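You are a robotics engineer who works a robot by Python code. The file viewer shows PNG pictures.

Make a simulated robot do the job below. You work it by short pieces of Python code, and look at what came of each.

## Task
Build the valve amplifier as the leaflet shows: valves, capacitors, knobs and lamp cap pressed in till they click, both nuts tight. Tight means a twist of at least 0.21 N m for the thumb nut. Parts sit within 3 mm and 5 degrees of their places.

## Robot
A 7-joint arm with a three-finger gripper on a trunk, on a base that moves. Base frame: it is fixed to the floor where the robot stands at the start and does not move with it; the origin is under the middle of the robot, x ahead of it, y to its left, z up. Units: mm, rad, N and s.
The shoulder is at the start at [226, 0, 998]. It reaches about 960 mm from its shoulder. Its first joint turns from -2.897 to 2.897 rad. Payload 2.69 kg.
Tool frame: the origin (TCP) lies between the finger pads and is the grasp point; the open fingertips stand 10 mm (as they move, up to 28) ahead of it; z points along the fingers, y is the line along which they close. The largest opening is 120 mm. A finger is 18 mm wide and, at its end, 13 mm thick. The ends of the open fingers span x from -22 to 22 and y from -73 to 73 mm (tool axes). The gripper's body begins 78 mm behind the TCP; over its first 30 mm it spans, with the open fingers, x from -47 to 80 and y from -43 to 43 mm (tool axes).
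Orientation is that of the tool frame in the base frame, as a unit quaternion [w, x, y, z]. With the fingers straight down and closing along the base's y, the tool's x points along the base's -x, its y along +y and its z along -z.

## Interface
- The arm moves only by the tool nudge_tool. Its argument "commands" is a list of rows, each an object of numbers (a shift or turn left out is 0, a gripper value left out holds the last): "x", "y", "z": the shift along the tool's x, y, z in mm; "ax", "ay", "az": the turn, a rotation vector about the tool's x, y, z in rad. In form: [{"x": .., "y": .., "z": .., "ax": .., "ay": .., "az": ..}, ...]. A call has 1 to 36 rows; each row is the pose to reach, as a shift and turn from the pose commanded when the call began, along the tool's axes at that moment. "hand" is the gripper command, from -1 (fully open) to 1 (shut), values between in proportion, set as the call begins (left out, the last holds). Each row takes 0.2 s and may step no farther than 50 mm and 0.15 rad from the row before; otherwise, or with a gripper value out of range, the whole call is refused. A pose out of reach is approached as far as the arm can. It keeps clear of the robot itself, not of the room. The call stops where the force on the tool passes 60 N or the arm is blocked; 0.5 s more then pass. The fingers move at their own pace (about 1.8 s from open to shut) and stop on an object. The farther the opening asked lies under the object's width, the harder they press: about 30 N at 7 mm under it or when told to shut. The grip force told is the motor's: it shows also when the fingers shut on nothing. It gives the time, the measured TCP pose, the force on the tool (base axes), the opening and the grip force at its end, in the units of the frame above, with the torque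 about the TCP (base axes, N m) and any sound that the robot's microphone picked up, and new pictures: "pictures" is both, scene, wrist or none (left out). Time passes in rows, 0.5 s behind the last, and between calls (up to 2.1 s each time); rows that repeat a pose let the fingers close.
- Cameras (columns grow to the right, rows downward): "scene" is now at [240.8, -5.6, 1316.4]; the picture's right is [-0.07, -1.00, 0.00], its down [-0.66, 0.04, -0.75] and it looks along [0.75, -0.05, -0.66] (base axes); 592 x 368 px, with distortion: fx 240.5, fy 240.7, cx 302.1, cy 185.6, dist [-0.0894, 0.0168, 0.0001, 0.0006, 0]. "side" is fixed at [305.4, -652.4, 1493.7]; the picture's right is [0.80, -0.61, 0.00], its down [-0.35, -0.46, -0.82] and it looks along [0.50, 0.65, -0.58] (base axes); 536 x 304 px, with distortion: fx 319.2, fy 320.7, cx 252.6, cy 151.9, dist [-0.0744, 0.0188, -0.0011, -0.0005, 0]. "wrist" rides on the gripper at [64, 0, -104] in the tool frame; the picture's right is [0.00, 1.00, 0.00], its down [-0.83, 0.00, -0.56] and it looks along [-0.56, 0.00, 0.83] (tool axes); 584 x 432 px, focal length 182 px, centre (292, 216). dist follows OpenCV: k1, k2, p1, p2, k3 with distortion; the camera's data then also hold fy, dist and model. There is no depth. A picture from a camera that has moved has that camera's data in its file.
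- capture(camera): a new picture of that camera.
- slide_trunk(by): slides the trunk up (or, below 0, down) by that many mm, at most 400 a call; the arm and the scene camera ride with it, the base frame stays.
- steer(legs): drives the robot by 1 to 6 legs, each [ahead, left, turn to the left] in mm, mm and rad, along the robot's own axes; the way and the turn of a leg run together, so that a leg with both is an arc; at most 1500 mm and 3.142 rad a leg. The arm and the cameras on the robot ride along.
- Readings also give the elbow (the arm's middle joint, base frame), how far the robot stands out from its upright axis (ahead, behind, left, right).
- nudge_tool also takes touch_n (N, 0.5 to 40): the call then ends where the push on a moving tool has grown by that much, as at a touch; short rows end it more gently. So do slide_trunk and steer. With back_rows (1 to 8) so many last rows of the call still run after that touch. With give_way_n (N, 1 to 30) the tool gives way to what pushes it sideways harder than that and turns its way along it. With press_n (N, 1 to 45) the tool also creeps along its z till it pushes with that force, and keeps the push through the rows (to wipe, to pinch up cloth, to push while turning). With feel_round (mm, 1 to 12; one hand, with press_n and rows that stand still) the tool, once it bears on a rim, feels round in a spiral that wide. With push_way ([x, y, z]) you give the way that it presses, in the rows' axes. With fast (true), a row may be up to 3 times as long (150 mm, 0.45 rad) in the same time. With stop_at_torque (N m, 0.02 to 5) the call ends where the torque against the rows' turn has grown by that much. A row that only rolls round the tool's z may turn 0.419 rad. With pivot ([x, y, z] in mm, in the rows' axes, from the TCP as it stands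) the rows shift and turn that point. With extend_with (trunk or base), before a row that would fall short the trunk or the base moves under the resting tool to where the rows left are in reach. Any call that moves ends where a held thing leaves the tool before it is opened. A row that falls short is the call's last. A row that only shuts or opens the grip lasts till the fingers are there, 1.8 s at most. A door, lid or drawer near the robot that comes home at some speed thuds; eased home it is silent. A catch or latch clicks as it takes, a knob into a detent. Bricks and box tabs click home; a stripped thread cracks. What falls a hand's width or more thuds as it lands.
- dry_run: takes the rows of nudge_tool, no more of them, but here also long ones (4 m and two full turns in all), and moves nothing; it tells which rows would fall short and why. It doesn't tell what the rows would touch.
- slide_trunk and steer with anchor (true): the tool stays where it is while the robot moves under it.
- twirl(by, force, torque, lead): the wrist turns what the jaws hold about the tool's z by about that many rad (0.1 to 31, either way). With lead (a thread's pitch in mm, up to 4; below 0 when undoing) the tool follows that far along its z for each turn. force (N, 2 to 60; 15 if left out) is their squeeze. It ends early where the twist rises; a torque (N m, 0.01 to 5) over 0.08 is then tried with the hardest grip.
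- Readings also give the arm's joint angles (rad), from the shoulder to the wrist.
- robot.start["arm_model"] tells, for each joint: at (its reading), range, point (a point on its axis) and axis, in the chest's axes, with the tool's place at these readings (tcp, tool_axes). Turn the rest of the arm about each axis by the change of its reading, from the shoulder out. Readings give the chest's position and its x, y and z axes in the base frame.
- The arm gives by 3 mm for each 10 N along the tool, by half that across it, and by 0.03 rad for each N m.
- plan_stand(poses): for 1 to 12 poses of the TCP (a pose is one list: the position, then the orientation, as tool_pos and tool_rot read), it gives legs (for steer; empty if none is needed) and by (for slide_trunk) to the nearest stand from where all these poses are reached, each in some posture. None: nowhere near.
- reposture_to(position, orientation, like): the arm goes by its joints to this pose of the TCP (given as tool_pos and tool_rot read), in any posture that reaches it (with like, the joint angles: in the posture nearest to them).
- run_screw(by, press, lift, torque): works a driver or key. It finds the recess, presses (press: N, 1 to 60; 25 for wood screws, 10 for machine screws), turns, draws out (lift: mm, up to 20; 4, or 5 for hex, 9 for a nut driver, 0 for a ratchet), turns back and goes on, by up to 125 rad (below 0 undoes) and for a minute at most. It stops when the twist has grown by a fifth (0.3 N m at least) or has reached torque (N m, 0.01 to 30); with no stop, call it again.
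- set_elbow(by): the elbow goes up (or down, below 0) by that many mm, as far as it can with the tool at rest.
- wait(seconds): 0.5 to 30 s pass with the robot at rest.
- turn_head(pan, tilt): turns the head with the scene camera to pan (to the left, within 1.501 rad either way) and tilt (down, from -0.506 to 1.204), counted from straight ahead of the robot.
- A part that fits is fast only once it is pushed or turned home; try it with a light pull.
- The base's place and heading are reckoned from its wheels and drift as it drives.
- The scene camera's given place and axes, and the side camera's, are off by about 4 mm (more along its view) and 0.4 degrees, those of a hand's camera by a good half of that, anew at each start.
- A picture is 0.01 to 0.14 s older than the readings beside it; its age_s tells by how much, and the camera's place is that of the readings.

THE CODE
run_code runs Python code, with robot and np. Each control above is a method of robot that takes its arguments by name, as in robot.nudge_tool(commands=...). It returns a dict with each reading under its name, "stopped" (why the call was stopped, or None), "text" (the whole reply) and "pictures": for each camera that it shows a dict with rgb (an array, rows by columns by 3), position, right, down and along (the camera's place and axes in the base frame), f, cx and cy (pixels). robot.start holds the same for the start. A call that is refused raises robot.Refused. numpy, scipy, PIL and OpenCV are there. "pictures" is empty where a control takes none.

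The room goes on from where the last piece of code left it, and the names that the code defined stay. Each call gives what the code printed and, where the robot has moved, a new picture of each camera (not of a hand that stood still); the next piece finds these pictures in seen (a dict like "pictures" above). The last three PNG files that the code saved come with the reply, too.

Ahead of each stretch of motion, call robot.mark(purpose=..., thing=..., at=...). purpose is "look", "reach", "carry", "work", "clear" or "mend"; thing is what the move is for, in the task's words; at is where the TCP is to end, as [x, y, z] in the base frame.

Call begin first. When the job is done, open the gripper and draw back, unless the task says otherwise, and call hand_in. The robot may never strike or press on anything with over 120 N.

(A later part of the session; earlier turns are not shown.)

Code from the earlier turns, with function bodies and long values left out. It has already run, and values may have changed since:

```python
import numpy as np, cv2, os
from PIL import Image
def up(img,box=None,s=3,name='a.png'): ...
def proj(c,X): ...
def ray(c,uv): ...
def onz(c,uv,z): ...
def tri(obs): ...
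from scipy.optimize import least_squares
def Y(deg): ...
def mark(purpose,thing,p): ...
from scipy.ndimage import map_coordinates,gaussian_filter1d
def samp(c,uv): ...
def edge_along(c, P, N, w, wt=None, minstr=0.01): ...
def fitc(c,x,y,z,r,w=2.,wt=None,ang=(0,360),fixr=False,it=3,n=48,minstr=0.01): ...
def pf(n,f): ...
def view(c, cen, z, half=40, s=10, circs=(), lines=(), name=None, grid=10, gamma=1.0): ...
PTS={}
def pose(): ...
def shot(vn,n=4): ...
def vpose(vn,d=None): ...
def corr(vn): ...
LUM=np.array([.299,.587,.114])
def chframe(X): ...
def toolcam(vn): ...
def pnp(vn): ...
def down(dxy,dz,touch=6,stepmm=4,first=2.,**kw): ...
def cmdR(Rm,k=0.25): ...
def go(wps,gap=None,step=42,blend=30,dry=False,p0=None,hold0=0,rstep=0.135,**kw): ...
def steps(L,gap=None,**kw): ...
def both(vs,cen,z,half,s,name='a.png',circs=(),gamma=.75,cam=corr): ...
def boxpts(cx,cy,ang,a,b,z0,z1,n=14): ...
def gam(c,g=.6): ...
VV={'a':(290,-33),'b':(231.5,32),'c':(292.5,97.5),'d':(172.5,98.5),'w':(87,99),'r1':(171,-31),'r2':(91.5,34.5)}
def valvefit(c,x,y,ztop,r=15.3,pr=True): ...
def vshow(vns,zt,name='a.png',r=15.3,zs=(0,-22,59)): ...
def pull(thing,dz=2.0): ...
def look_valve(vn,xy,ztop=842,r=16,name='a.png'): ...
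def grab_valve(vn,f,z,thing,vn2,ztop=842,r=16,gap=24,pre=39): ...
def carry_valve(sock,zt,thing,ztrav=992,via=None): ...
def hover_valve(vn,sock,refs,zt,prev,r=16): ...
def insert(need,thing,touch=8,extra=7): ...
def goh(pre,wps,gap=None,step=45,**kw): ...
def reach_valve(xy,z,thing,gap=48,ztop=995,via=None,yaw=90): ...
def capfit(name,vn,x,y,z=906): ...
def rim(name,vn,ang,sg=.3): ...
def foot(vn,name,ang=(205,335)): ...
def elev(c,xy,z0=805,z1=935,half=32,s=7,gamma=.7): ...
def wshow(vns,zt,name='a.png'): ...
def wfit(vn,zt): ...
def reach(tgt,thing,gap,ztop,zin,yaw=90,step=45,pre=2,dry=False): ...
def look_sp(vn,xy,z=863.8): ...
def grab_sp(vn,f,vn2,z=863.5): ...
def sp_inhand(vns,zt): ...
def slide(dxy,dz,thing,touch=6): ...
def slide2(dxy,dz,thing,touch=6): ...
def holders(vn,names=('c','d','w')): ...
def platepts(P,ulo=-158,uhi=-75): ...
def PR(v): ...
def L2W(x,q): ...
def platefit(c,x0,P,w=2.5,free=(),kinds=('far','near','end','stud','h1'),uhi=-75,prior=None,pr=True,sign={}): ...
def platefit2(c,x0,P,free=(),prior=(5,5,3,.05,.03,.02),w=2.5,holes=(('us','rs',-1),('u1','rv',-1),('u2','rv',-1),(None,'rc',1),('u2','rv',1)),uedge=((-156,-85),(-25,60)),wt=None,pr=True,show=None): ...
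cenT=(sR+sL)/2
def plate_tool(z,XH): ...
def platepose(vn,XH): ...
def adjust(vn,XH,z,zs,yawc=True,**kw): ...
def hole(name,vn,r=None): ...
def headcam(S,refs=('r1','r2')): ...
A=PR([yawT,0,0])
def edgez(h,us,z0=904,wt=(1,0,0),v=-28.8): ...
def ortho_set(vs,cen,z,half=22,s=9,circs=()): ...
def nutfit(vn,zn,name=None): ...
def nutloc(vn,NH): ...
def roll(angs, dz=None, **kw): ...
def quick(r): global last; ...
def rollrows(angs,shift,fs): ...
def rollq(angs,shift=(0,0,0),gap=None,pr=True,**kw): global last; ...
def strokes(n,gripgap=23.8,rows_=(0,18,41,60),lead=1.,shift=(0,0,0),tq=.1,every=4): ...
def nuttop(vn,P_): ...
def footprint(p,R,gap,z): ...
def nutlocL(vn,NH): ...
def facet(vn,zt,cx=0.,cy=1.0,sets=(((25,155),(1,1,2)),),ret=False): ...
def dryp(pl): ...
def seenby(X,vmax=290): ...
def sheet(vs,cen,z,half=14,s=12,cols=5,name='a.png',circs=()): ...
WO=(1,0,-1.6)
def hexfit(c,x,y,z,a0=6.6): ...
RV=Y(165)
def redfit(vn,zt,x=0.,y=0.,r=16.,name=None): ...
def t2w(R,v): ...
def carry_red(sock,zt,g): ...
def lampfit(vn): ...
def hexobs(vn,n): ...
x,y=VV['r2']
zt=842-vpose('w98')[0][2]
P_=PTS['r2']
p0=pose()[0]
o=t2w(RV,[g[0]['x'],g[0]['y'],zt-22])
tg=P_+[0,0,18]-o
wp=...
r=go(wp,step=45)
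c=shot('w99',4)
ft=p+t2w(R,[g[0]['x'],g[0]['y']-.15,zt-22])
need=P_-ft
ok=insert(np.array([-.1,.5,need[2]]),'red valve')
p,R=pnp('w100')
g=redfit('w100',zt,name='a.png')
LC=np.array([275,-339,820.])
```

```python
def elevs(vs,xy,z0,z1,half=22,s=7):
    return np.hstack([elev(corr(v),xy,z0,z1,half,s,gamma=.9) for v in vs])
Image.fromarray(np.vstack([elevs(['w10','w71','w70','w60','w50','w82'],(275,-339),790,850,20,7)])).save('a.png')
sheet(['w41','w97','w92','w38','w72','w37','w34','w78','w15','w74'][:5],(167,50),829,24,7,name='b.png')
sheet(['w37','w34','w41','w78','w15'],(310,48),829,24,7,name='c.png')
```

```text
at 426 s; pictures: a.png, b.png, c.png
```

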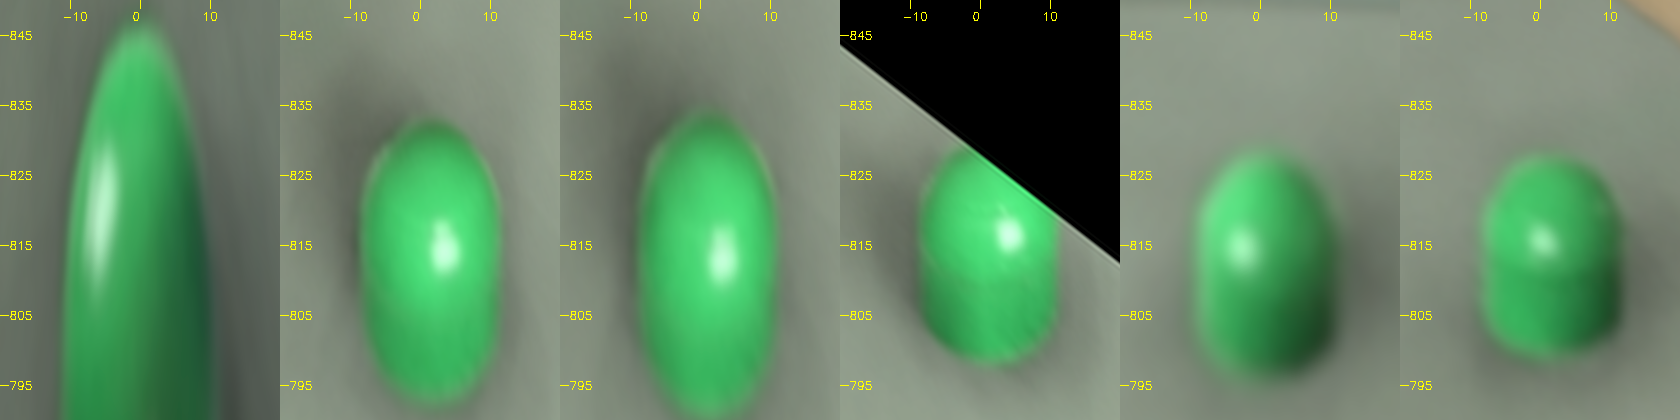

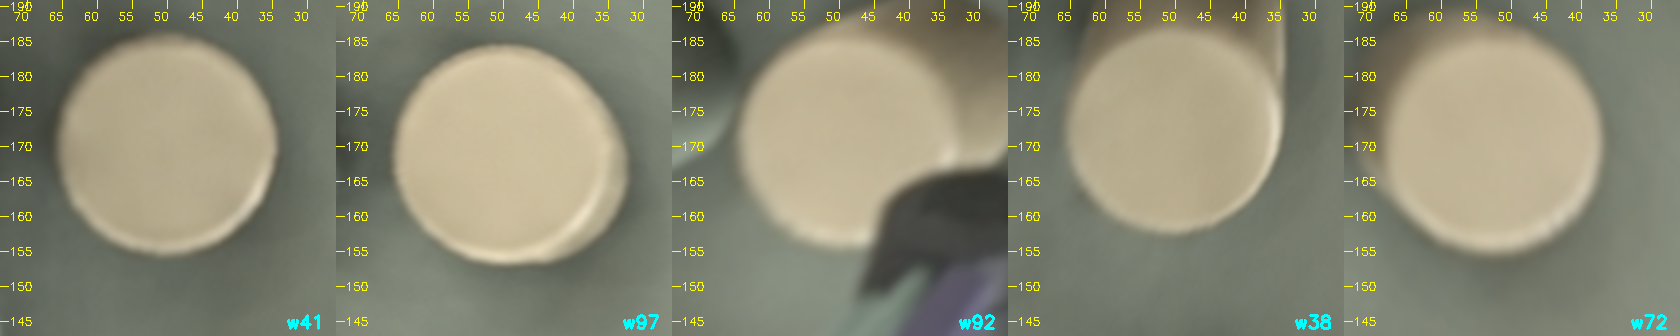

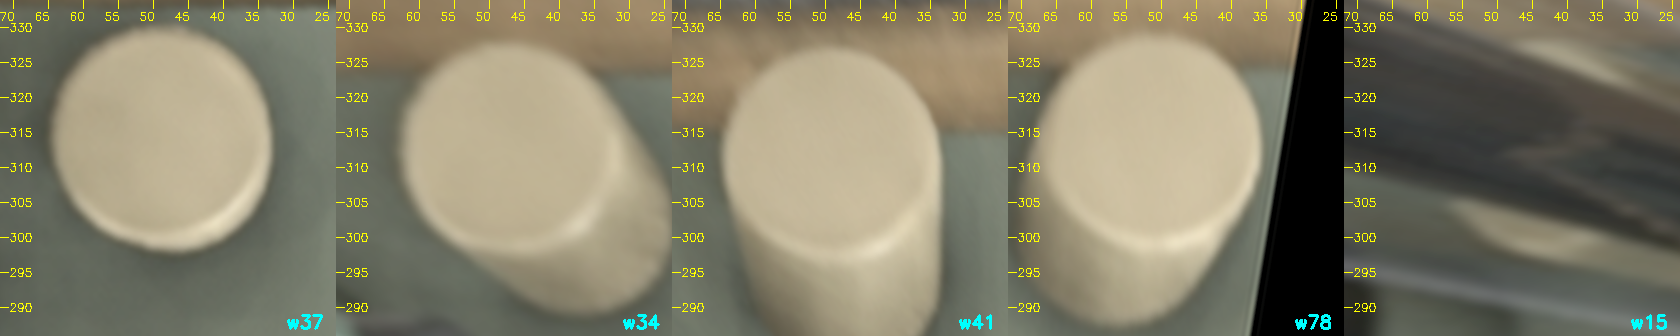

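```python
WG=np.array([1,-1.6,.6])
def sil_edges(c,X,wt,rmax=30,n=48,minstr=.01):
    # radial image edges around the projection of X
    uv0=proj(c,X)[0];out=[];sc=c['f']/np.linalg.norm(np.array(X)-c['position'])
    for a in np.linspace(0,2*np.pi,n,endpoint=False):
        t=np.arange(2,rmax*sc*1.6,.1);uv=uv0+t[:,None]*[np.cos(a),np.sin(a)]
        if uv.min()<1 or uv[:,0].max()>582 or uv[:,1].max()>430: continue
        s=samp(c,uv);s=s/(s.sum(1,keepdims=True)+1e-3);g=gaussian_filter1d(s@wt,6,order=1,mode='nearest');i=np.argmax(g)
        if 3<i<len(t)-3: out.append(uv[i])
    return np.array(out)
def capdist(c,U,x,y,z0,r,hc_,hd):
    # signed distance of rays to the solid (cylinder + half ellipsoid)
    V=ray(c,U);zz=np.linspace(0,1,40);zs=np.r_[z0,z0+hc_+hd*np.sin(zz*np.pi/2)];rs=np.r_[r,r*np.cos(zz*np.pi/2)]
    zs=np.r_[np.linspace(z0,z0+hc_,25),zs[1:]];rs=np.r_[np.full(25,r),rs[1:]]
    t=(zs[None]-c['position'][2])/V[:,2:3];X=c['position'][:2]+V[:,None,:2]*t[...,None]
    return (np.linalg.norm(X-[x,y],axis=2)-rs).min(1)
vs=['w10','w71','w70','w50','w82','w81','w63'];EE={v:sil_edges(corr(v),[275,-340,815],WG,18) for v in vs}
def res(v):
    return np.concatenate([capdist(corr(k),EE[k],v[0]+v[6+2*i],v[1]+v[7+2*i],v[2],*v[3:6]) for i,k in enumerate(vs)]+[v[6:]*2])
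s=least_squares(res,np.r_[275,-340,807.5,10,10,8,np.zeros(2*len(vs))],loss='soft_l1',f_scale=.3);print(s.x.round(2),np.std(s.fun))
for nm,X,vs_ in(('k1',[170.5,50,827.],['w41','w97','w38','w72','w73','w76','w37','w46']),('k2',[314,48.5,827.],['w37','w34','w41','w78','w33','w79','w74'])):
    ob=[]
    for v in vs_:
        c=corr(v);a=np.degrees(np.arctan2(X[1]-c['position'][1],X[0]-c['position'][0]))
        try:
            f=fitc(c,*X,15.1,2.5,-LUM,ang=(a-85,a+85),n=36,fixr=True);pf(nm+v,f);ob.append((c,proj(c,[f['x'],f['y'],f['z']])[0]))
        except Exception as e: print(v,'x')
    print(tri(ob))
```

```text
[ 275.93 -340.55  807.24    9.26   10.33    8.68   -0.05    0.55   -0.18   -0.01   -0.5     0.31    0.02   -0.4     0.05   -0.5     0.29    0.32    0.16
   -0.23] 1.3014409073058226
k1w41 (169.83 51.12 827.0) r 15.10 n 32 rms 0.16
k1w97 (169.65 51.28 827.0) r 15.10 n 35 rms 0.23
k1w38 (170.80 50.84 827.0) r 15.10 n 36 rms 0.12
k1w72 (169.71 51.54 827.0) r 15.10 n 34 rms 0.17
k1w73 (169.85 51.72 827.0) r 15.10 n 31 rms 0.19
k1w76 (169.63 51.96 827.0) r 15.10 n 20 rms 0.09
k1w37 (169.96 50.55 827.0) r 15.10 n 36 rms 0.16
k1w46 (170.13 51.13 827.0) r 15.10 n 32 rms 0.18
(array([169.77,  51.24, 826.39]), [array([0.08, 0.06]), array([ 0.29, -0.2 ]), array([0.46, 0.53]), array([-0.03, -0.25]), array([ 0.21, -0.34]), array([ 0.17, -0.97]), array([-1.08,  1.  ]), array([0.77, 0.06])])
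k2w37 (315.36 49.75 827.0) r 15.10 n 31 rms 0.16
k2w34 (314.08 48.83 827.0) r 15.10 n 35 rms 0.13
k2w41 (314.35 49.68 827.0) r 15.10 n 35 rms 0.20
k2w78 (315.30 50.39 827.0) r 15.10 n 31 rms 0.13
k2w33 (315.05 49.31 827.0) r 15.10 n 35 rms 0.19
k2w79 (314.85 50.49 827.0) r 15.10 n 35 rms 0.13
k2w74 (315.01 50.33 827.0) r 15.10 n 33 rms 0.13
(array([315.69,  49.96, 825.7 ]), [array([-0.16,  0.08]), array([-0.82,  0.34]), array([0.19, 0.21]), array([ 0.47, -0.16]), array([ 0.12, -0.14]), array([-0.03, -0.18]), array([ 0.21, -0.02])])
at 426 s; pictures: none, as the robot has not moved
```

```python
LC=np.array([275.9,-340.5,807.5]);K1=np.array([169.9,51.1,826.2]);K2=np.array([315.5,49.9,826.2])
p0=pose()[0];tg=np.array([LC[0],LC[1],859.])
wp=[([p0[0]-.5,p0[1],925],RV,22),([p0[0]-1,p0[1],966],RV,32),([120,215,988],Y(160)),([135,110,985],Y(142)),([262,-300,915],Y(90)),([tg[0],tg[1],885],Y(90),30),(tg,Y(90),20)]
mark('reach','green lamp cap',tg);r=goh([(0,0,0)]*2,wp,gap=44)
def capfit2(c,x,y,z0,fix=(9.7,10.3,8.7),name=None,free=False,sel=None):
    E=sil_edges(c,[x,y,z0+8],WG,16,n=72)
    if sel is not None: E=E[sel(E)]
    if free: s=least_squares(lambda v:np.r_[capdist(c,E,v[0],v[1],z0,v[2],fix[1],v[3]),(v[3]-fix[2])*.5],[x,y,fix[0],fix[2]],loss='cauchy',f_scale=.2)
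    else: s=least_squares(lambda v:capdist(c,E,v[0],v[1],z0,*fix),[x,y],loss='cauchy',f_scale=.2)
    print('  cap',s.x.round(2),'med',np.median(np.abs(s.fun)).round(2),len(E))
    if name:
        uv=proj(c,[x,y,z0+8])[0].astype(int);box=(uv[0]-25,uv[1]-25,uv[0]+25,uv[1]+25);im=cv2.resize(c['rgb'][box[1]:box[3],box[0]:box[2]],None,fx=14,fy=14,interpolation=cv2.INTER_CUBIC)
        for e,d_ in zip(E,s.fun): cv2.circle(im,(int((e[0]-box[0]+.5)*14),int((e[1]-box[1]+.5)*14)),2,(255,0,0) if abs(d_)<.4 else (255,255,0),-1)
        Image.fromarray(im).save(name)
    return s.x
c=shot('w101',4);cx=capfit2(c,*LC,free=True,name='a.png');print(vpose('w101')[0])
```

```text
t 430.5 stop None | tcp [ 273.92 -341.49  858.75] yaw 89.81 zaxis(mrad) [0.7 0.8] dif [1.3 1.6 1.1] | F [0.3 0.2 0.7] M [-0.01 -0.02 -0.01] gap 44.1 grip 0.1 q [-0.056, 1.799, 1.611, 1.367, 1.34, 1.578, 0.265]
    rows 23 miss [-1.98 -0.99 -0.25]
  cap [ 276.22 -341.32    9.06    8.8 ] med 0.06 72
[ 273.92 -341.49  858.75]
at 431 s; pictures: scene, wrist, side, a.png
```

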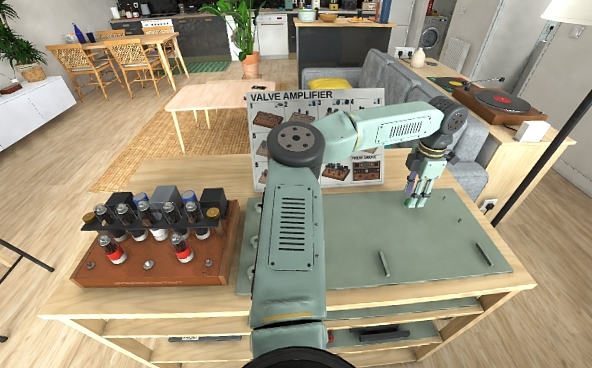

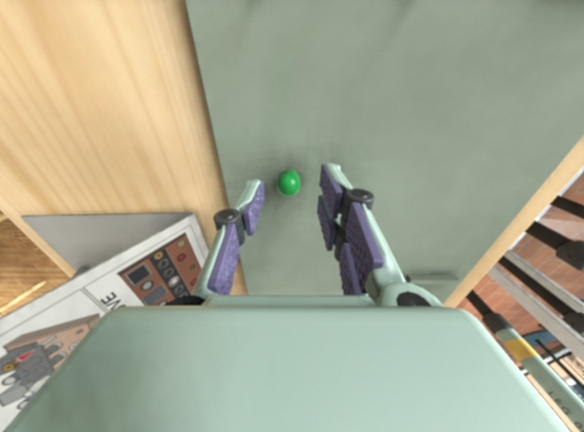

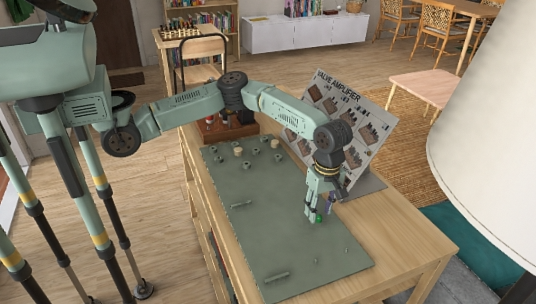

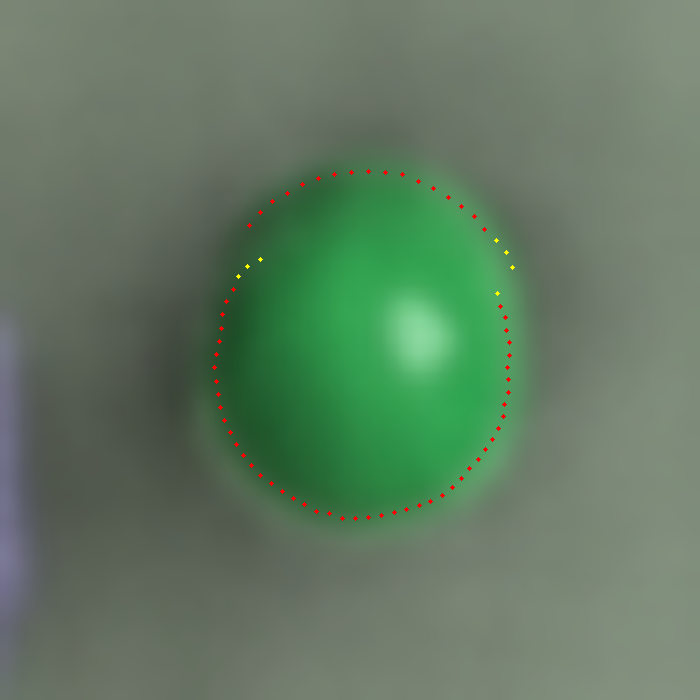

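```python
p=vpose('w101')[0];d=np.array([1.7,0.,838.4-p[2]]);mark('reach','green lamp cap',p+d)
r=steps([np.array([d[0]*min(1,2*f),0,d[2]*f]) for f in(.25,.55,.8,.93,1)],gap=31,touch_n=4)
shot('w102',3);zb=807.5-vpose('w102')[0][2];CF=(9.06,10.3,8.8);cx=capfit2(toolcam('w102'),0,0,zb,fix=CF,name='a.png')
if not r['stopped'] and np.abs(cx).max()<1.5:
    r=steps([(0,0,0)]*2,gap=10)
    shot('w103',4);zb=807.5-vpose('w103')[0][2];print('zb',zb);cx=capfit2(toolcam('w103'),0,0,zb,fix=CF,name='a.png')
```

```text
t 431.9 stop None | tcp [ 275.99 -340.03  837.63] yaw 89.86 zaxis(mrad) [0.7 0.4] dif [-0.3 -0.8 -0.9] | F [-0.4 -0.3  0.1] M [ 0.02 -0.02  0.04] gap 31.2 grip 0.0 q [-0.059, 1.773, 1.632, 1.377, 1.363, 1.55, 0.264]
    moved [  2.06   1.46 -21.13]
  cap [ 0.5  -1.38] med 0.22 72
t 432.8 stop None | tcp [ 275.99 -340.02  837.53] yaw 89.86 zaxis(mrad) [0.7 0.5] dif [-0.3 -0.8 -0.9] | F [ 0.1 -0.9  0.1] M [-0.01  0.03  0.03] gap 18.7 grip 23.8 q [-0.059, 1.773, 1.632, 1.377, 1.363, 1.55, 0.264]
    mean force: [0.17, 0.12, 0.01]
    moved [-0.    0.01 -0.1 ]
zb -30.028935268042005
  cap [-0.67 -1.47] med 0.26 72
at 433 s; pictures: scene, wrist, side, a.png
```

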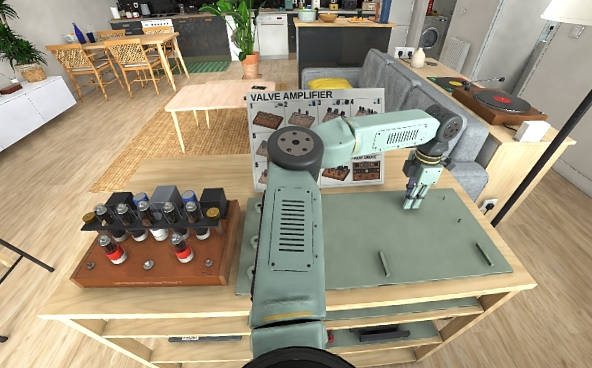

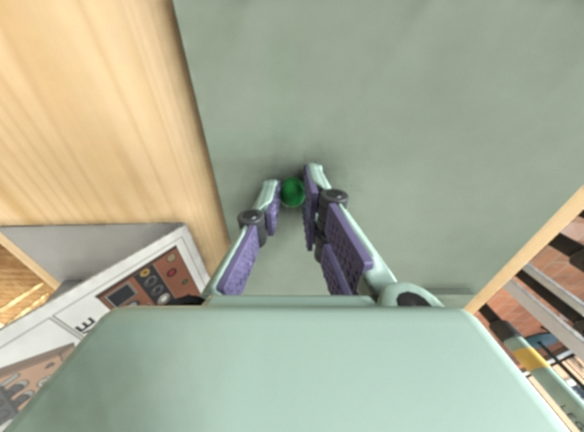

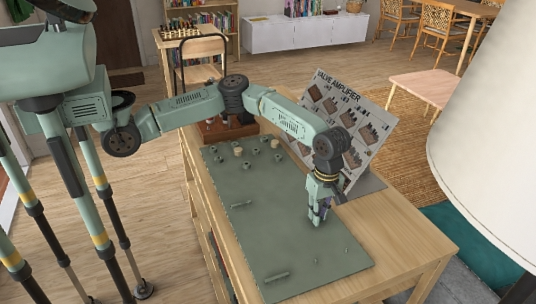

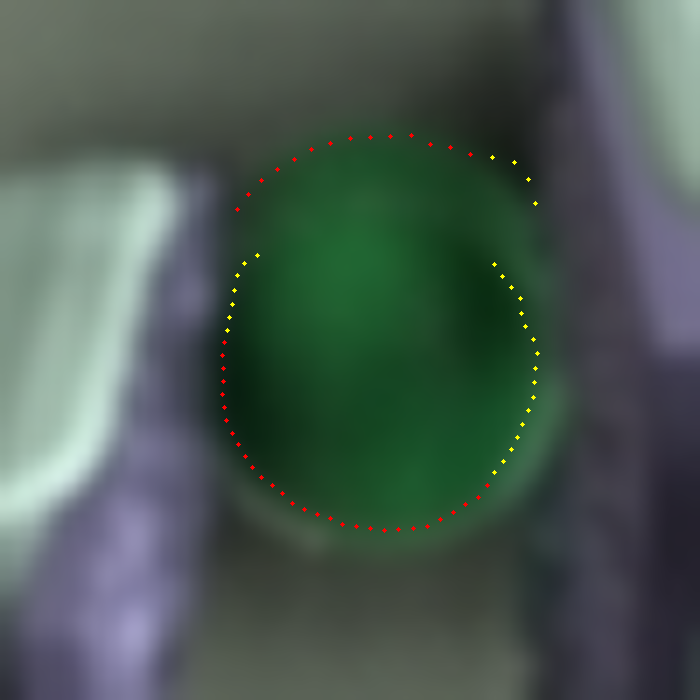

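```python
CH=np.array([-.65,-1.4,zb]);LP=np.array([99.05,332.25,848.7]);tg=LP+[0,0,14]-CH;p0=pose()[0]
wp=[(p0+[0,0,35],Y(90),22),([255,-270,925],Y(90)),([112,110,985],Y(90)),([99.5,305,988],Y(90)),([tg[0],tg[1],960],Y(90),32),(tg,Y(90),22)]
mark('carry','green lamp cap',tg);r=go(wp,step=46)
c=shot('w104',4);up(c['rgb'],(130,0,450,330),3,'b.png');cx=capfit2(toolcam('w104'),CH[0],CH[1],zb,fix=CF,name='a.png')
view(c,LP[:2]-[0,8],847.5,28,14,[(*PTS['lamp'],11.2),(*LP[:2],857.5,4)],name='c.png',gamma=.7);
```

```text
t 438.0 stop None | tcp [100.11 332.09 893.6 ] yaw 89.82 zaxis(mrad) [1.4 0.8] dif [-0.2 -1.  -0.6] | F [-0.4  0.5  0.1] M [0.02 0.03 0.01] gap 18.7 grip 24.3 q [-1.81, 1.735, 1.353, 1.962, 1.335, 1.703, 1.388]
    rows 23 miss [ 0.41 -1.56  0.87]
  cap [-0.91 -1.4 ] med 0.29 72
at 438 s; pictures: scene, wrist, side, b.png, a.png, c.png
```

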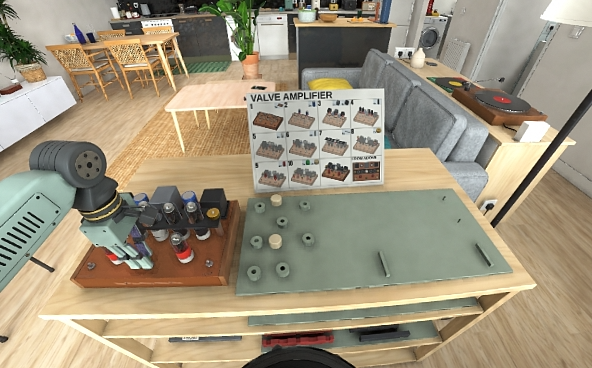

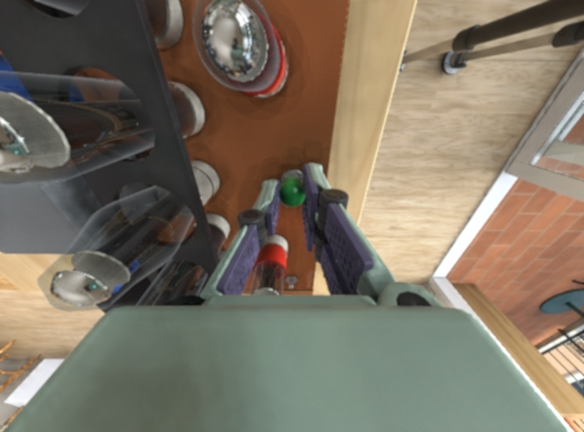

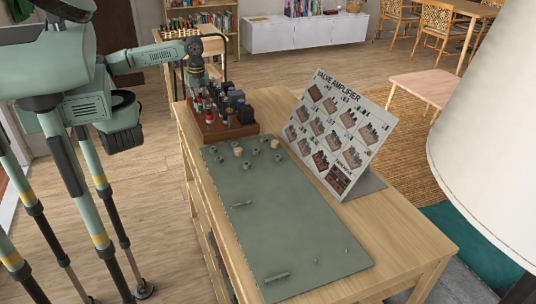

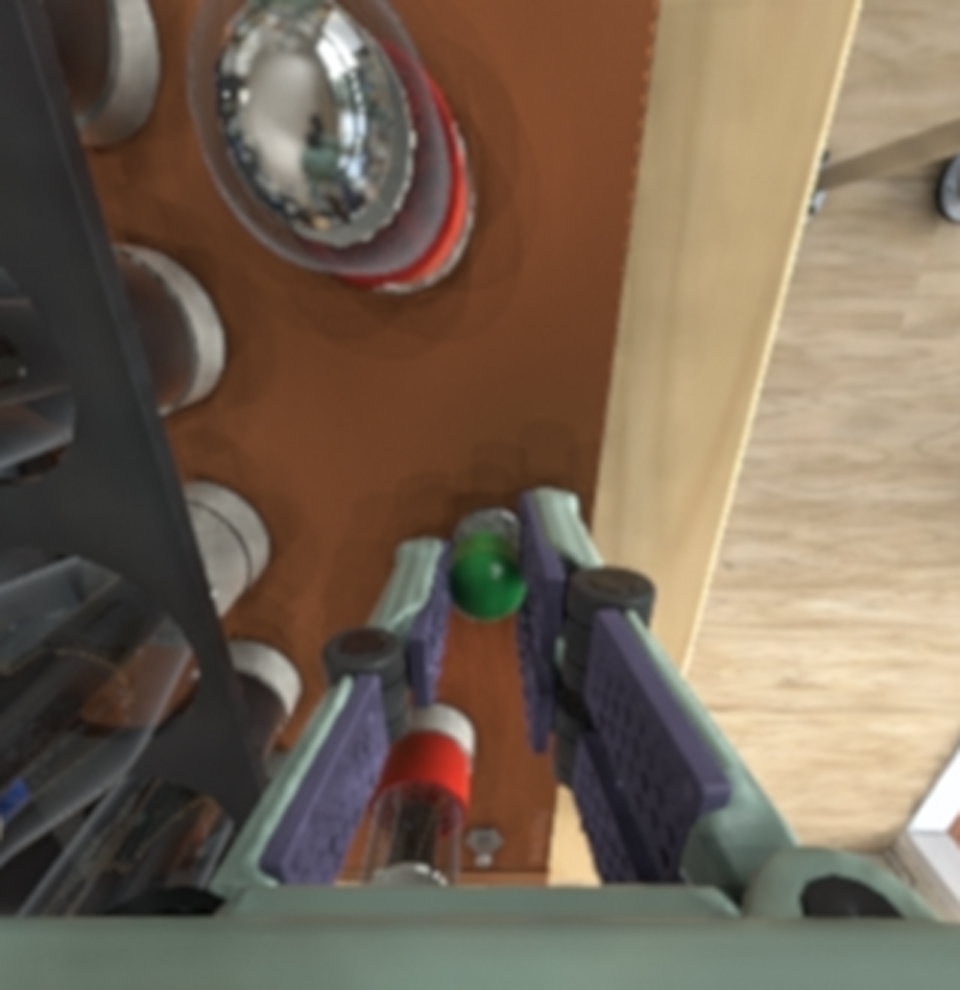

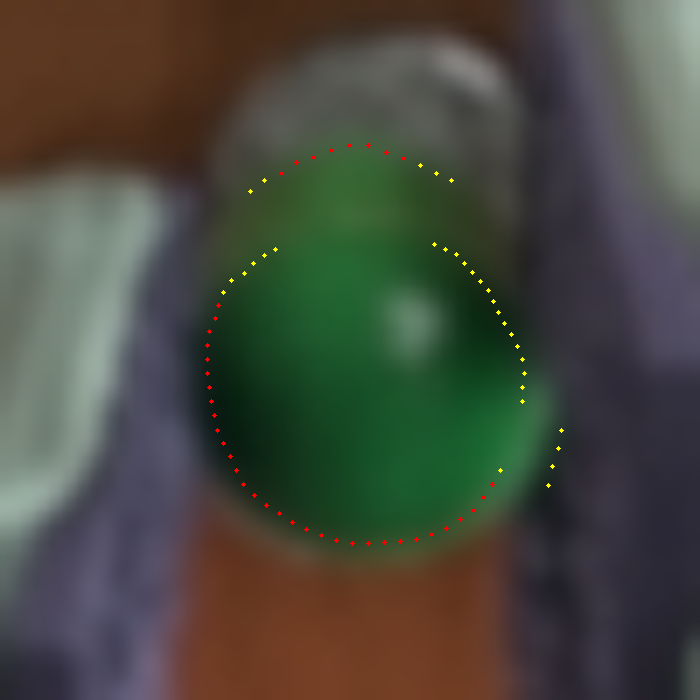

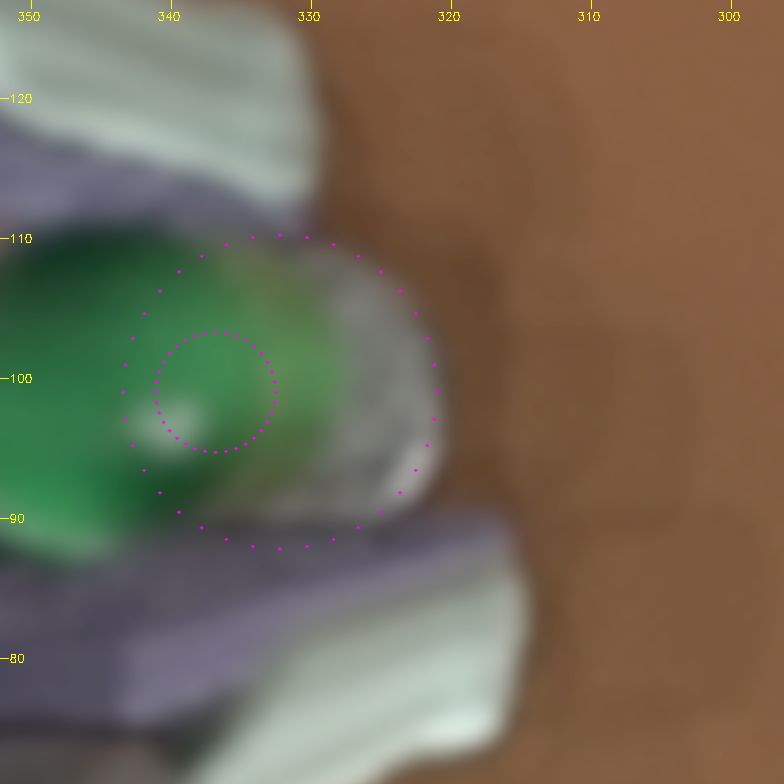

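```python
def arcref(vn,P_,z,r,ang,wt):
    f=fitc(corr(vn),P_[0],P_[1],z,r,2.5,wt,ang=ang,fixr=True,n=24);return f
# reference: the same arc of the lamp base in well-located views from a like direction
for v in('w72','w73','w76','w13','w12','w36','w35'):
    f=arcref(v,LP,846,11.0,(225,345),WO);print(v,corr(v)['position'].round(0),'rel',round(f['x']-LP[0],2),round(f['y']-LP[1],2),round(f['rms'],2))
f=arcref('w104',LP,846,11.0,(235,345),WO);print('now',round(f['x']-LP[0],2),round(f['y']-LP[1],2),round(f['rms'],2))
foot('w104','r1',(200,300));foot('w104','s3',(170,265));foot('w104','s4',(140,235));foot('w104','s2',(190,270))
f=hexfit(corr('w104'),*PTS['hexL'],a0=7.4);pf('hexL',f)
def frontedge(vn,ss):
    c=corr(vn);Pp=[np.r_[(cenT-107*A[:,1]+(s_-331.3)*A[:,0])[:2],846] for s_ in ss];e=edge_along(c,Pp,[-A[:,1]]*len(Pp),4,(0,1,0));Q=onz(c,e,846);return np.median((Q-cenT)@A[:,1]),len(Q)
for v in('w104','w66','w67','w68','w84','w83','w36','w35'):
    s0=corr(v)['position'][1];print(v,frontedge(v,np.arange(s0-10,s0+35,4.)))
```

```text
w72 [ 225.  134. 1068.] rel -0.56 0.37 0.21
w73 [ 224.  133. 1050.] rel -1.01 0.44 0.17
w76 [ 209.  124. 1045.] rel -0.74 0.77 0.2
w13 [ 258.  202. 1007.] rel -1.26 0.94 0.13
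w12 [ 260.  202. 1023.] rel -1.18 0.77 0.08
w36 [183. 321. 997.] rel -0.64 -0.08 0.08
w35 [ 184.  322. 1017.] rel -0.6 -0.18 0.11
now -0.5 -0.16 0.23
foot r1w104 (119.98 411.92 846.0) r 17.25 n 44 rms 0.49
     rel -1.8744439523643024 0.05368550898020885
foot s3w104 (181.90 330.71 846.0) r 17.25 n 48 rms 0.08
     rel -0.9982348457963326 -0.6102485090430605
foot s4w104 (181.33 277.02 846.0) r 17.25 n 48 rms 0.11
     rel -0.938337216472604 -0.43616285358763207
foot s2w104 (182.41 384.06 846.0) r 17.25 n 48 rms 0.12
     rel -1.1076132598000186 -1.1442575245476974
hexL (100.48 469.73 847.5) r 7.63 n 27 rms 0.16
w104 (np.float64(-107.23337797129291), 3)
w66 (np.float64(-105.82373392753891), 3)
w67 (np.float64(-105.88167875933554), 3)
w68 (np.float64(-105.15289366000133), 3)
Traceback (most recent call last):
  File "code147", line 12, in <module>
    s0=corr(v)['position'][1];print(v,frontedge(v,np.arange(s0-10,s0+35,4.)))
                                      ~~~~~~~~~^^^^^^^^^^^^^^^^^^^^^^^^^^^^^
  File "code147", line 10, in frontedge
    c=corr(vn);Pp=[np.r_[(cenT-107*A[:,1]+(s_-331.3)*A[:,0])[:2],846] for s_ in ss];e=edge_along(c,Pp,[-A[:,1]]*len(Pp),4,(0,1,0));Q=onz(c,e,846);return np.median((Q-cenT)@A[:,1]),len(Q)
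                                                                                                                                     ~~~^^^^^^^^^
  File "code2", line 22, in onz
    v=ray(c,uv);
  File "code2", line 17, in ray
    p=cv2.undistortPointsIter(np.array(uv,float).reshape(-1,1,2),K,d,None,None,(3,100,1e-9)).reshape(-1,2)
      ~~~~~~~~~~~~~~~~~~~~~~~^^^^^^^^^^^^^^^^^^^^^^^^^^^^^^^^^^^^^^^^^^^^^^^^^^^^^^^^^^^^^^^
cv2.error: OpenCV(4.12.0) /io/opencv/modules/calib3d/src/undistort.dispatch.cpp:347: error: (-215:Assertion failed) CV_IS_MAT(_src) && CV_IS_MAT(_dst) && (_src->rows == 1 || _src->cols == 1) && (_dst->rows == 1 || _dst->cols == 1) && _src->cols + _src->rows - 1 == _dst->rows + _dst->cols - 1 && (CV_MAT_TYPE(_src->type) == CV_32FC2 || CV_MAT_TYPE(_src->type) == CV_64FC2) && (CV_MAT_TYPE(_dst->type) == CV_32FC2 || CV_MAT_TYPE(_dst->type) == CV_64FC2) in function 'cvUndistortPointsInternal'
at 438 s; pictures: none, as the robot has not moved
```

```python
p=vpose('w104')[0];need=np.array([-.5,.95,848.7-(p[2]+zb)]);print(need)
ok=insert(need,'green lamp cap',touch=8,extra=7);print(ok)
if ok: print('pull',pull('green lamp cap',2.0))
c=shot('w105',4);cx=capfit2(toolcam('w105'),CH[0],CH[1],zb,fix=CF,name='a.png');print('bottom',vpose('w105')[0]+CH)
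view(c,LP[:2]-[0,8],847.5,28,14,[(*PTS['lamp'],11.2)],name='c.png',gamma=.7);
```

```text
[ -0.5    0.95 -14.87]
t 439.6 stop stopped in row 6: the force on the tool changed by as much as was asked; the commanded pose now lies on the row's line, as far along as the tool got | tcp [100.45 333.82 886.16] yaw 89.81 zaxis(mrad) [-2.8 -0. ] dif [-0.2 -0.1  2.1] | F [-2.5 -2.5 -0.8] M [-0.03  0.07 -0.03] gap 18.7 grip 23.2 q [-1.81, 1.726, 1.367, 1.963, 1.344, 1.698, 1.389]
    stopped in row 6: the force on the tool changed by as much as was asked; the commanded pose now lies on the row's line, as far along as the tool got
    moved [ 0.33  1.73 -7.44]
False
  cap [-0.87 -1.32] med 0.22 72
bottom [ 99.8  332.42 856.13]
at 440 s; pictures: scene, wrist, side, a.png, c.png
```

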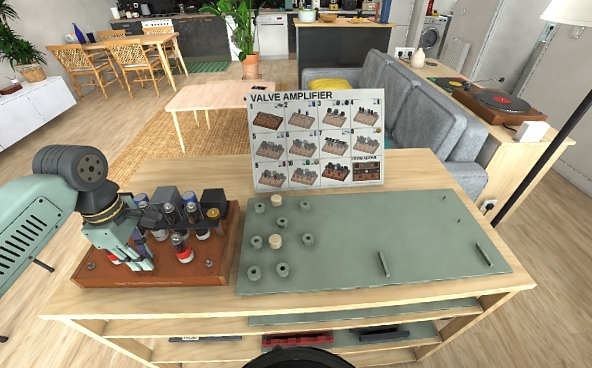

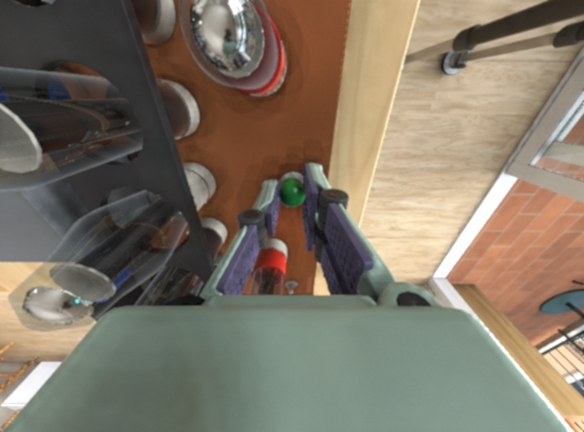

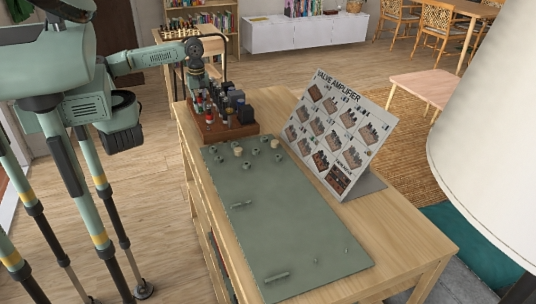

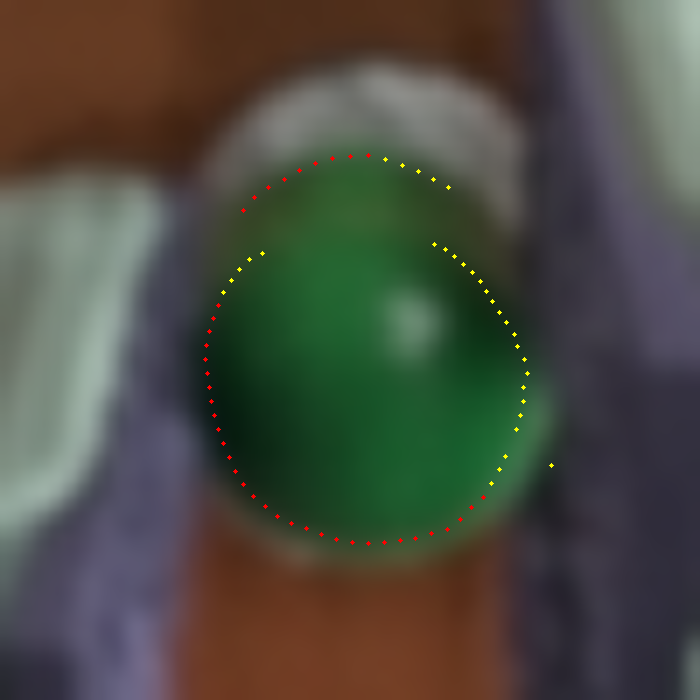

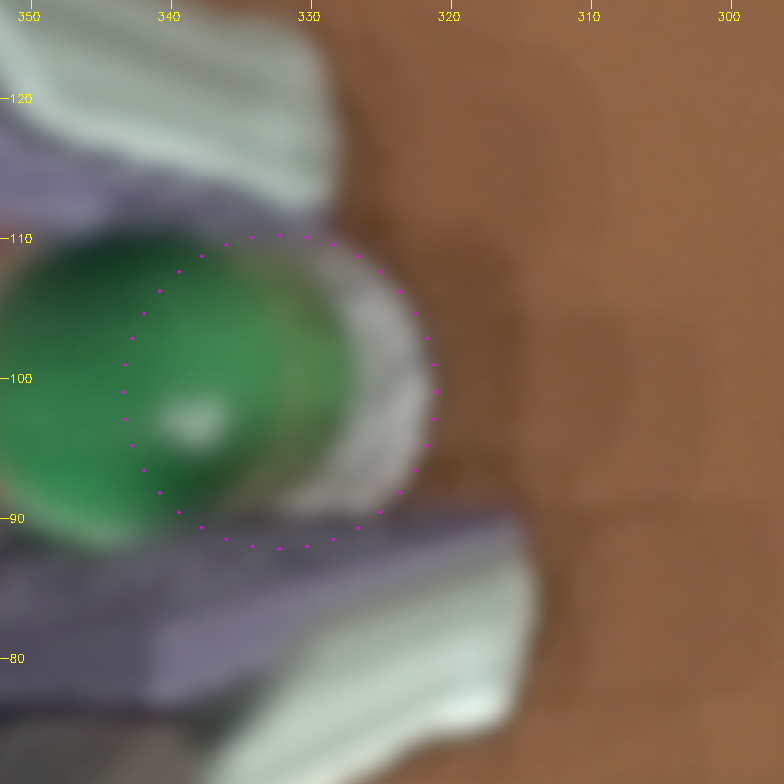

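```python
f=arcref('w105',LP,846,11.0,(235,345),WO);print('now',round(f['x']-LP[0],2),round(f['y']-LP[1],2),round(f['rms'],2))
foot('w105','s3',(170,265));foot('w105','s4',(140,235));foot('w105','s2',(190,270))
pf('hexL',hexfit(corr('w105'),*PTS['hexL'],a0=7.4))
c=corr('w105');p,R=vpose('w105');zbot=p[2]+zb
f=fitc(c,*(p+CH)[:2],zbot,10,2.5,(0,0,1),ang=(225,315),n=24,fixr=True);pf('cap foot',f)
view(c,LP[:2],zbot,16,24,[f,(*LP[:2],846,11)],name='c.png',gamma=.7,grid=2);
```

```text
now 0.36 0.79 0.17
foot s3w105 (182.53 331.45 846.0) r 17.25 n 48 rms 0.08
     rel -0.3706553951189733 0.12687186316384214
foot s4w105 (181.82 277.98 846.0) r 17.25 n 48 rms 0.10
     rel -0.44913117834687455 0.5284382324667263
foot s2w105 (182.98 385.00 846.0) r 17.25 n 47 rms 0.12
     rel -0.5413750241877722 -0.20443405021808303
hexL (100.63 469.77 847.5) r 7.85 n 29 rms 0.25
cap foot (100.21 333.35 856.1) r 10.00 n 24 rms 0.08
at 440 s; pictures: c.png
```

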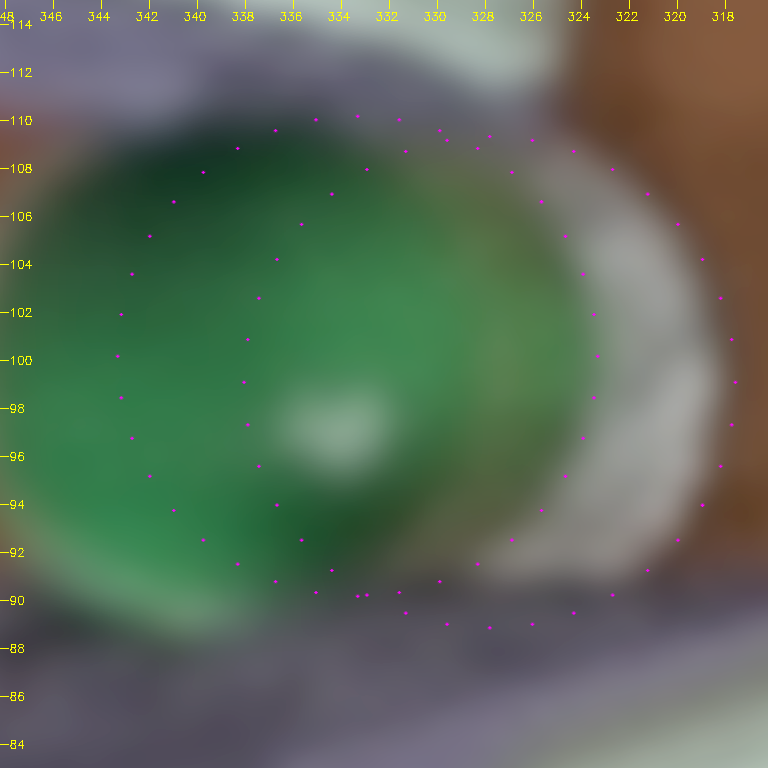

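```python
p0=pose()[0];mark('work','green lamp cap',p0+[-.7,-.4,-7.4])
r=steps([(-.8,-.45,-z) for z in(0,1,2.5,4,6,8,10,12,14)],touch_n=11)
ok='snap' in r['text']
if ok: print('pull',pull('green lamp cap',2.0))
c=shot('w106',4);cx=capfit2(toolcam('w106'),CH[0],CH[1],zb,fix=CF,name='a.png');print('bottom',vpose('w106')[0]+CH)
```

```text
t 442.0 stop stopped in row 9: the force on the tool changed by as much as was asked; the commanded pose now lies on the row's line, as far along as the tool got | tcp [ 99.03 332.58 879.13] yaw 89.81 zaxis(mrad) [ 2.1 -2.2] dif [-1.1  0.  -1.3] | F [-0.2 -2.9  1. ] M [-0.01  0.09 -0.03] gap 18.7 grip 23.3 q [-1.815, 1.717, 1.377, 1.974, 1.356, 1.688, 1.388]
    heard: snap
    stopped in row 9: the force on the tool changed by as much as was asked; the commanded pose now lies on the row's line, as far along as the tool got
    moved [-1.42 -1.24 -7.03]
t 442.7 stop None | tcp [ 99.12 332.64 879.13] yaw 89.73 zaxis(mrad) [ 0.2 -4.6] dif [-1.1 -0.1 -1.3] | F [-1.6 -5.1 -3.6] M [-0.06 -0.03 -0.01] gap 18.7 grip 24.2 q [-1.815, 1.717, 1.377, 1.972, 1.354, 1.689, 1.391]
    mean force: [-1.93, -4.98, -3.88]
    moved [ 0.09  0.06 -0.  ]
pull -3.88
  cap [-1.02 -1.48] med 0.39 72
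bottom [ 98.47 331.24 849.1 ]
at 443 s; pictures: scene, wrist, side, a.png
```

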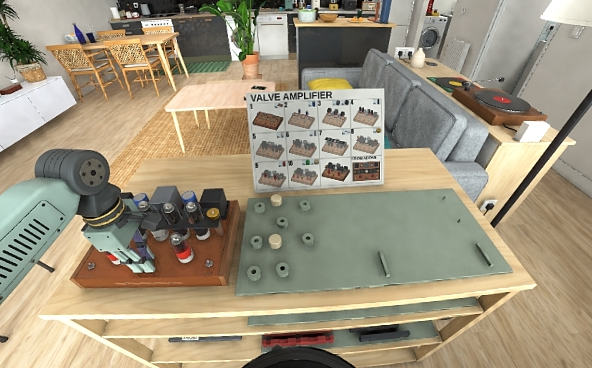

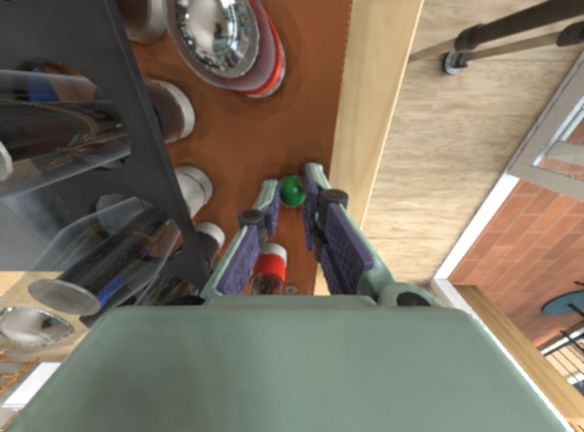

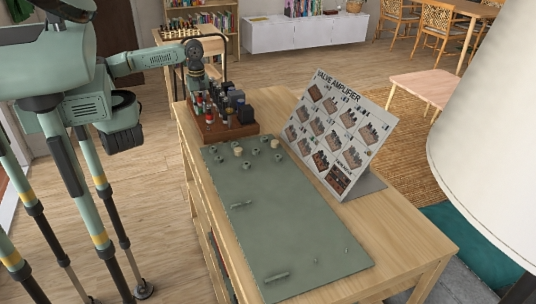

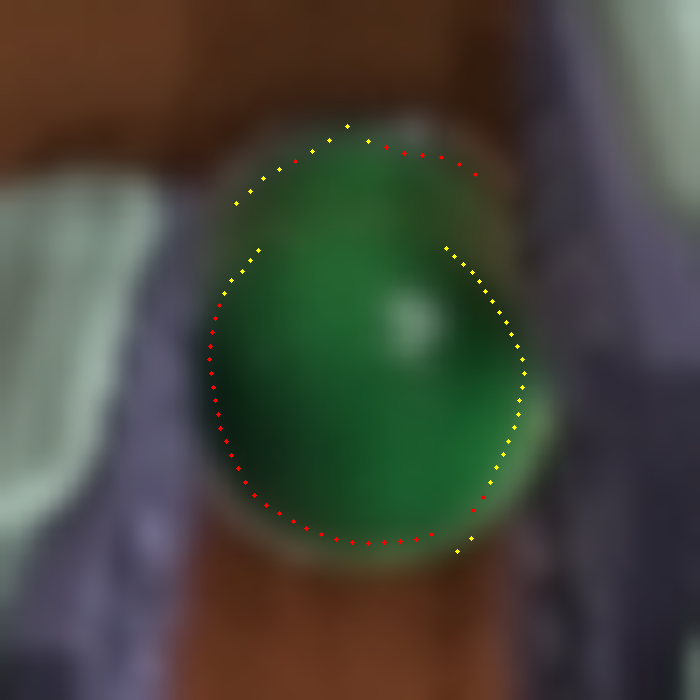

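```python
def reach_knob(K,thing='knob'):
    p0=pose()[0];tg=np.array([K[0],K[1],860.])
    wp=[([p0[0],p0[1],915],Y(90),24),([p0[0],p0[1]-2,966],Y(90),36),([p0[0],p0[1]-35,984],Y(90)),([100,175,982],Y(90)),([tg[0]-(tg[0]-100)*.2,tg[1]+18,925],Y(90)),([tg[0],tg[1],888],Y(90),30),(tg,Y(90),20)]
    mark('reach',thing,tg);return goh([(0,0,0)]*2,wp,gap=44)
def knobfit(vn,zk,x=0.,y=0.,name=None):
    c=toolcam(vn);f=fitc(c,x,y,zk,15.1,3.5,-LUM,ang=(35,145),fixr=True,n=32);f=fitc(c,f['x'],f['y'],zk,15.1,1.8,-LUM,ang=(35,145),fixr=True,n=32);pf('  top far',f)
    f2=fitc(c,f['x'],f['y'],zk-18.7,15.1,2.5,-LUM,ang=(225,315),fixr=True,n=24);pf('  foot near',f2)
    if name: view(c,(0,-3),zk,26,13,[f,f2],name=name,gamma=.8)
    return f,f2
r=reach_knob(K1)
shot('w107',3);p=vpose('w107')[0];g=knobfit('w107',826.2-p[2],*(K1-p)[:2],name='a.png')
```

```text
t 446.3 stop None | tcp [171.47  50.67 860.53] yaw 89.74 zaxis(mrad) [ 0.3 -0.3] dif [-0.1 -0.4  0.9] | F [-0.1 -0.1  0. ] M [ 0.03 -0.01  0.02] gap 44.0 grip 0.1 q [-1.237, 1.826, 1.431, 2.197, 1.283, 1.531, 0.602]
    rows 16 miss [ 1.57 -0.43  0.53]
  top far (-2.46 0.37 -34.3) r 15.10 n 32 rms 0.12
  foot near (-2.73 -0.94 -53.0) r 15.10 n 24 rms 0.15
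at 446 s; pictures: scene, wrist, side, a.png
```

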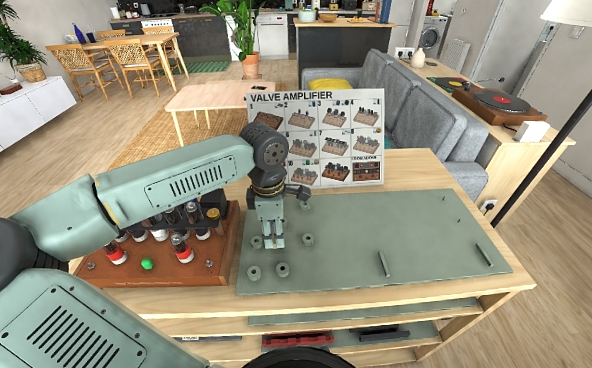

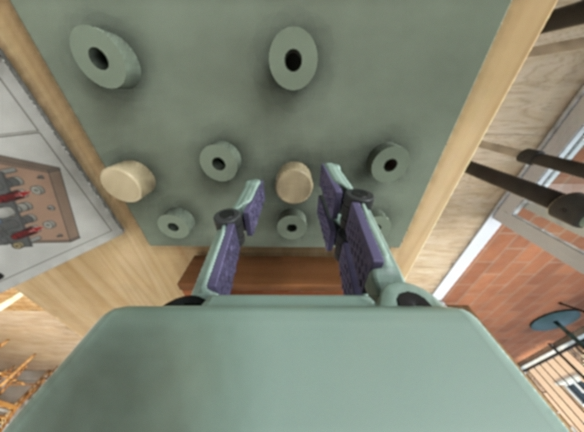

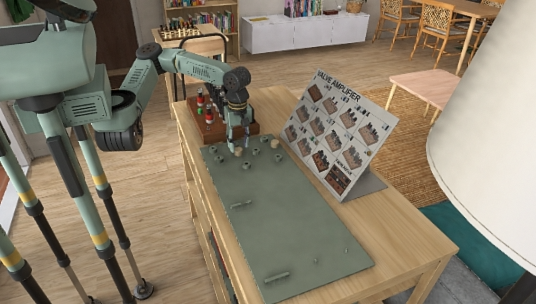

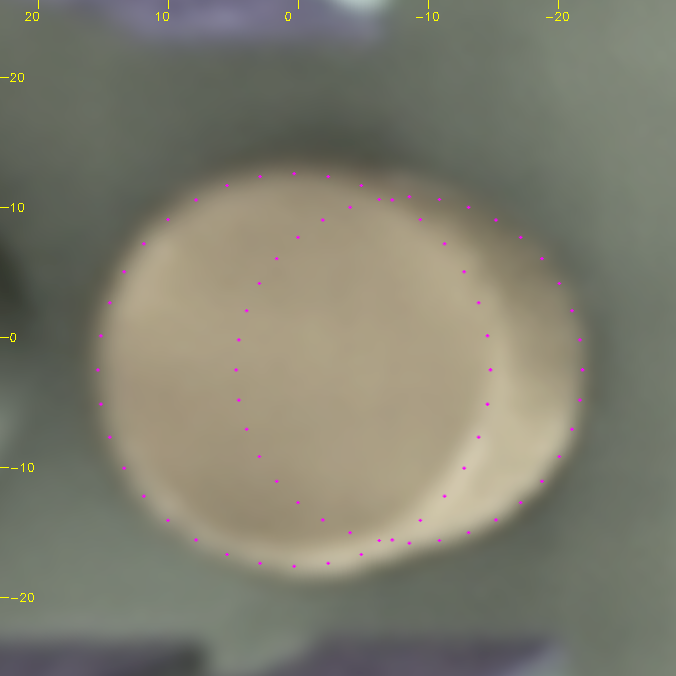

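```python
def grab_knob(vn,g,vn2,vn3,k=.78):
    p=vpose(vn)[0];d=np.array([(g[0]['x']+g[1]['x'])/2*k,(g[0]['y']+g[1]['y'])/2*k,839.5-p[2]]);mark('reach','knob',p+d)
    r=steps([np.array([d[0]*min(1,2.5*f),d[1]*min(1,2.5*f),d[2]*f]) for f in(.25,.6,.88,1)],gap=40)
    shot(vn2,3);zk=826.2-vpose(vn2)[0][2];g=knobfit(vn2,zk,name='a.png')
    if abs(g[0]['x'])<1.8 and abs(g[0]['y']+g[1]['y'])<4:
        r=steps([(0,0,0)]*2,gap=21);shot(vn3,4);zk=826.2-vpose(vn3)[0][2];print('zk',zk);g=knobfit(vn3,zk,name='a.png')
    return zk,g
zk,g=grab_knob('w107',g,'w108','w109')
```

```text
t 447.3 stop None | tcp [168.71  50.26 838.8 ] yaw 89.80 zaxis(mrad) [2.1 0.3] dif [-0.8  0.3 -0.4] | F [ 0.5 -0.3 -1.2] M [-0.03  0.   -0.01] gap 40.2 grip 0.1 q [-1.239, 1.803, 1.48, 2.222, 1.333, 1.501, 0.59]
    moved [ -2.76  -0.42 -21.73]
  top far (0.12 0.39 -12.6) r 15.10 n 32 rms 0.07
  foot near (0.28 -1.16 -31.3) r 15.10 n 24 rms 0.08
t 448.3 stop None | tcp [168.72  50.25 838.85] yaw 89.80 zaxis(mrad) [2.1 0.2] dif [-0.8  0.3 -0.5] | F [-0.2  0.   0.3] M [ 0.   -0.01 -0.03] gap 31.5 grip 27.4 q [-1.239, 1.803, 1.48, 2.222, 1.333, 1.499, 0.59]
    mean force: [-0.01, 0.05, 0.17]
    moved [ 0.01 -0.    0.05]
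zk -12.650534496432329
  top far (-0.44 0.50 -12.7) r 15.10 n 32 rms 0.14
  foot near (-0.47 -1.05 -31.4) r 15.10 n 24 rms 0.07
at 448 s; pictures: scene, wrist, side, a.png
```

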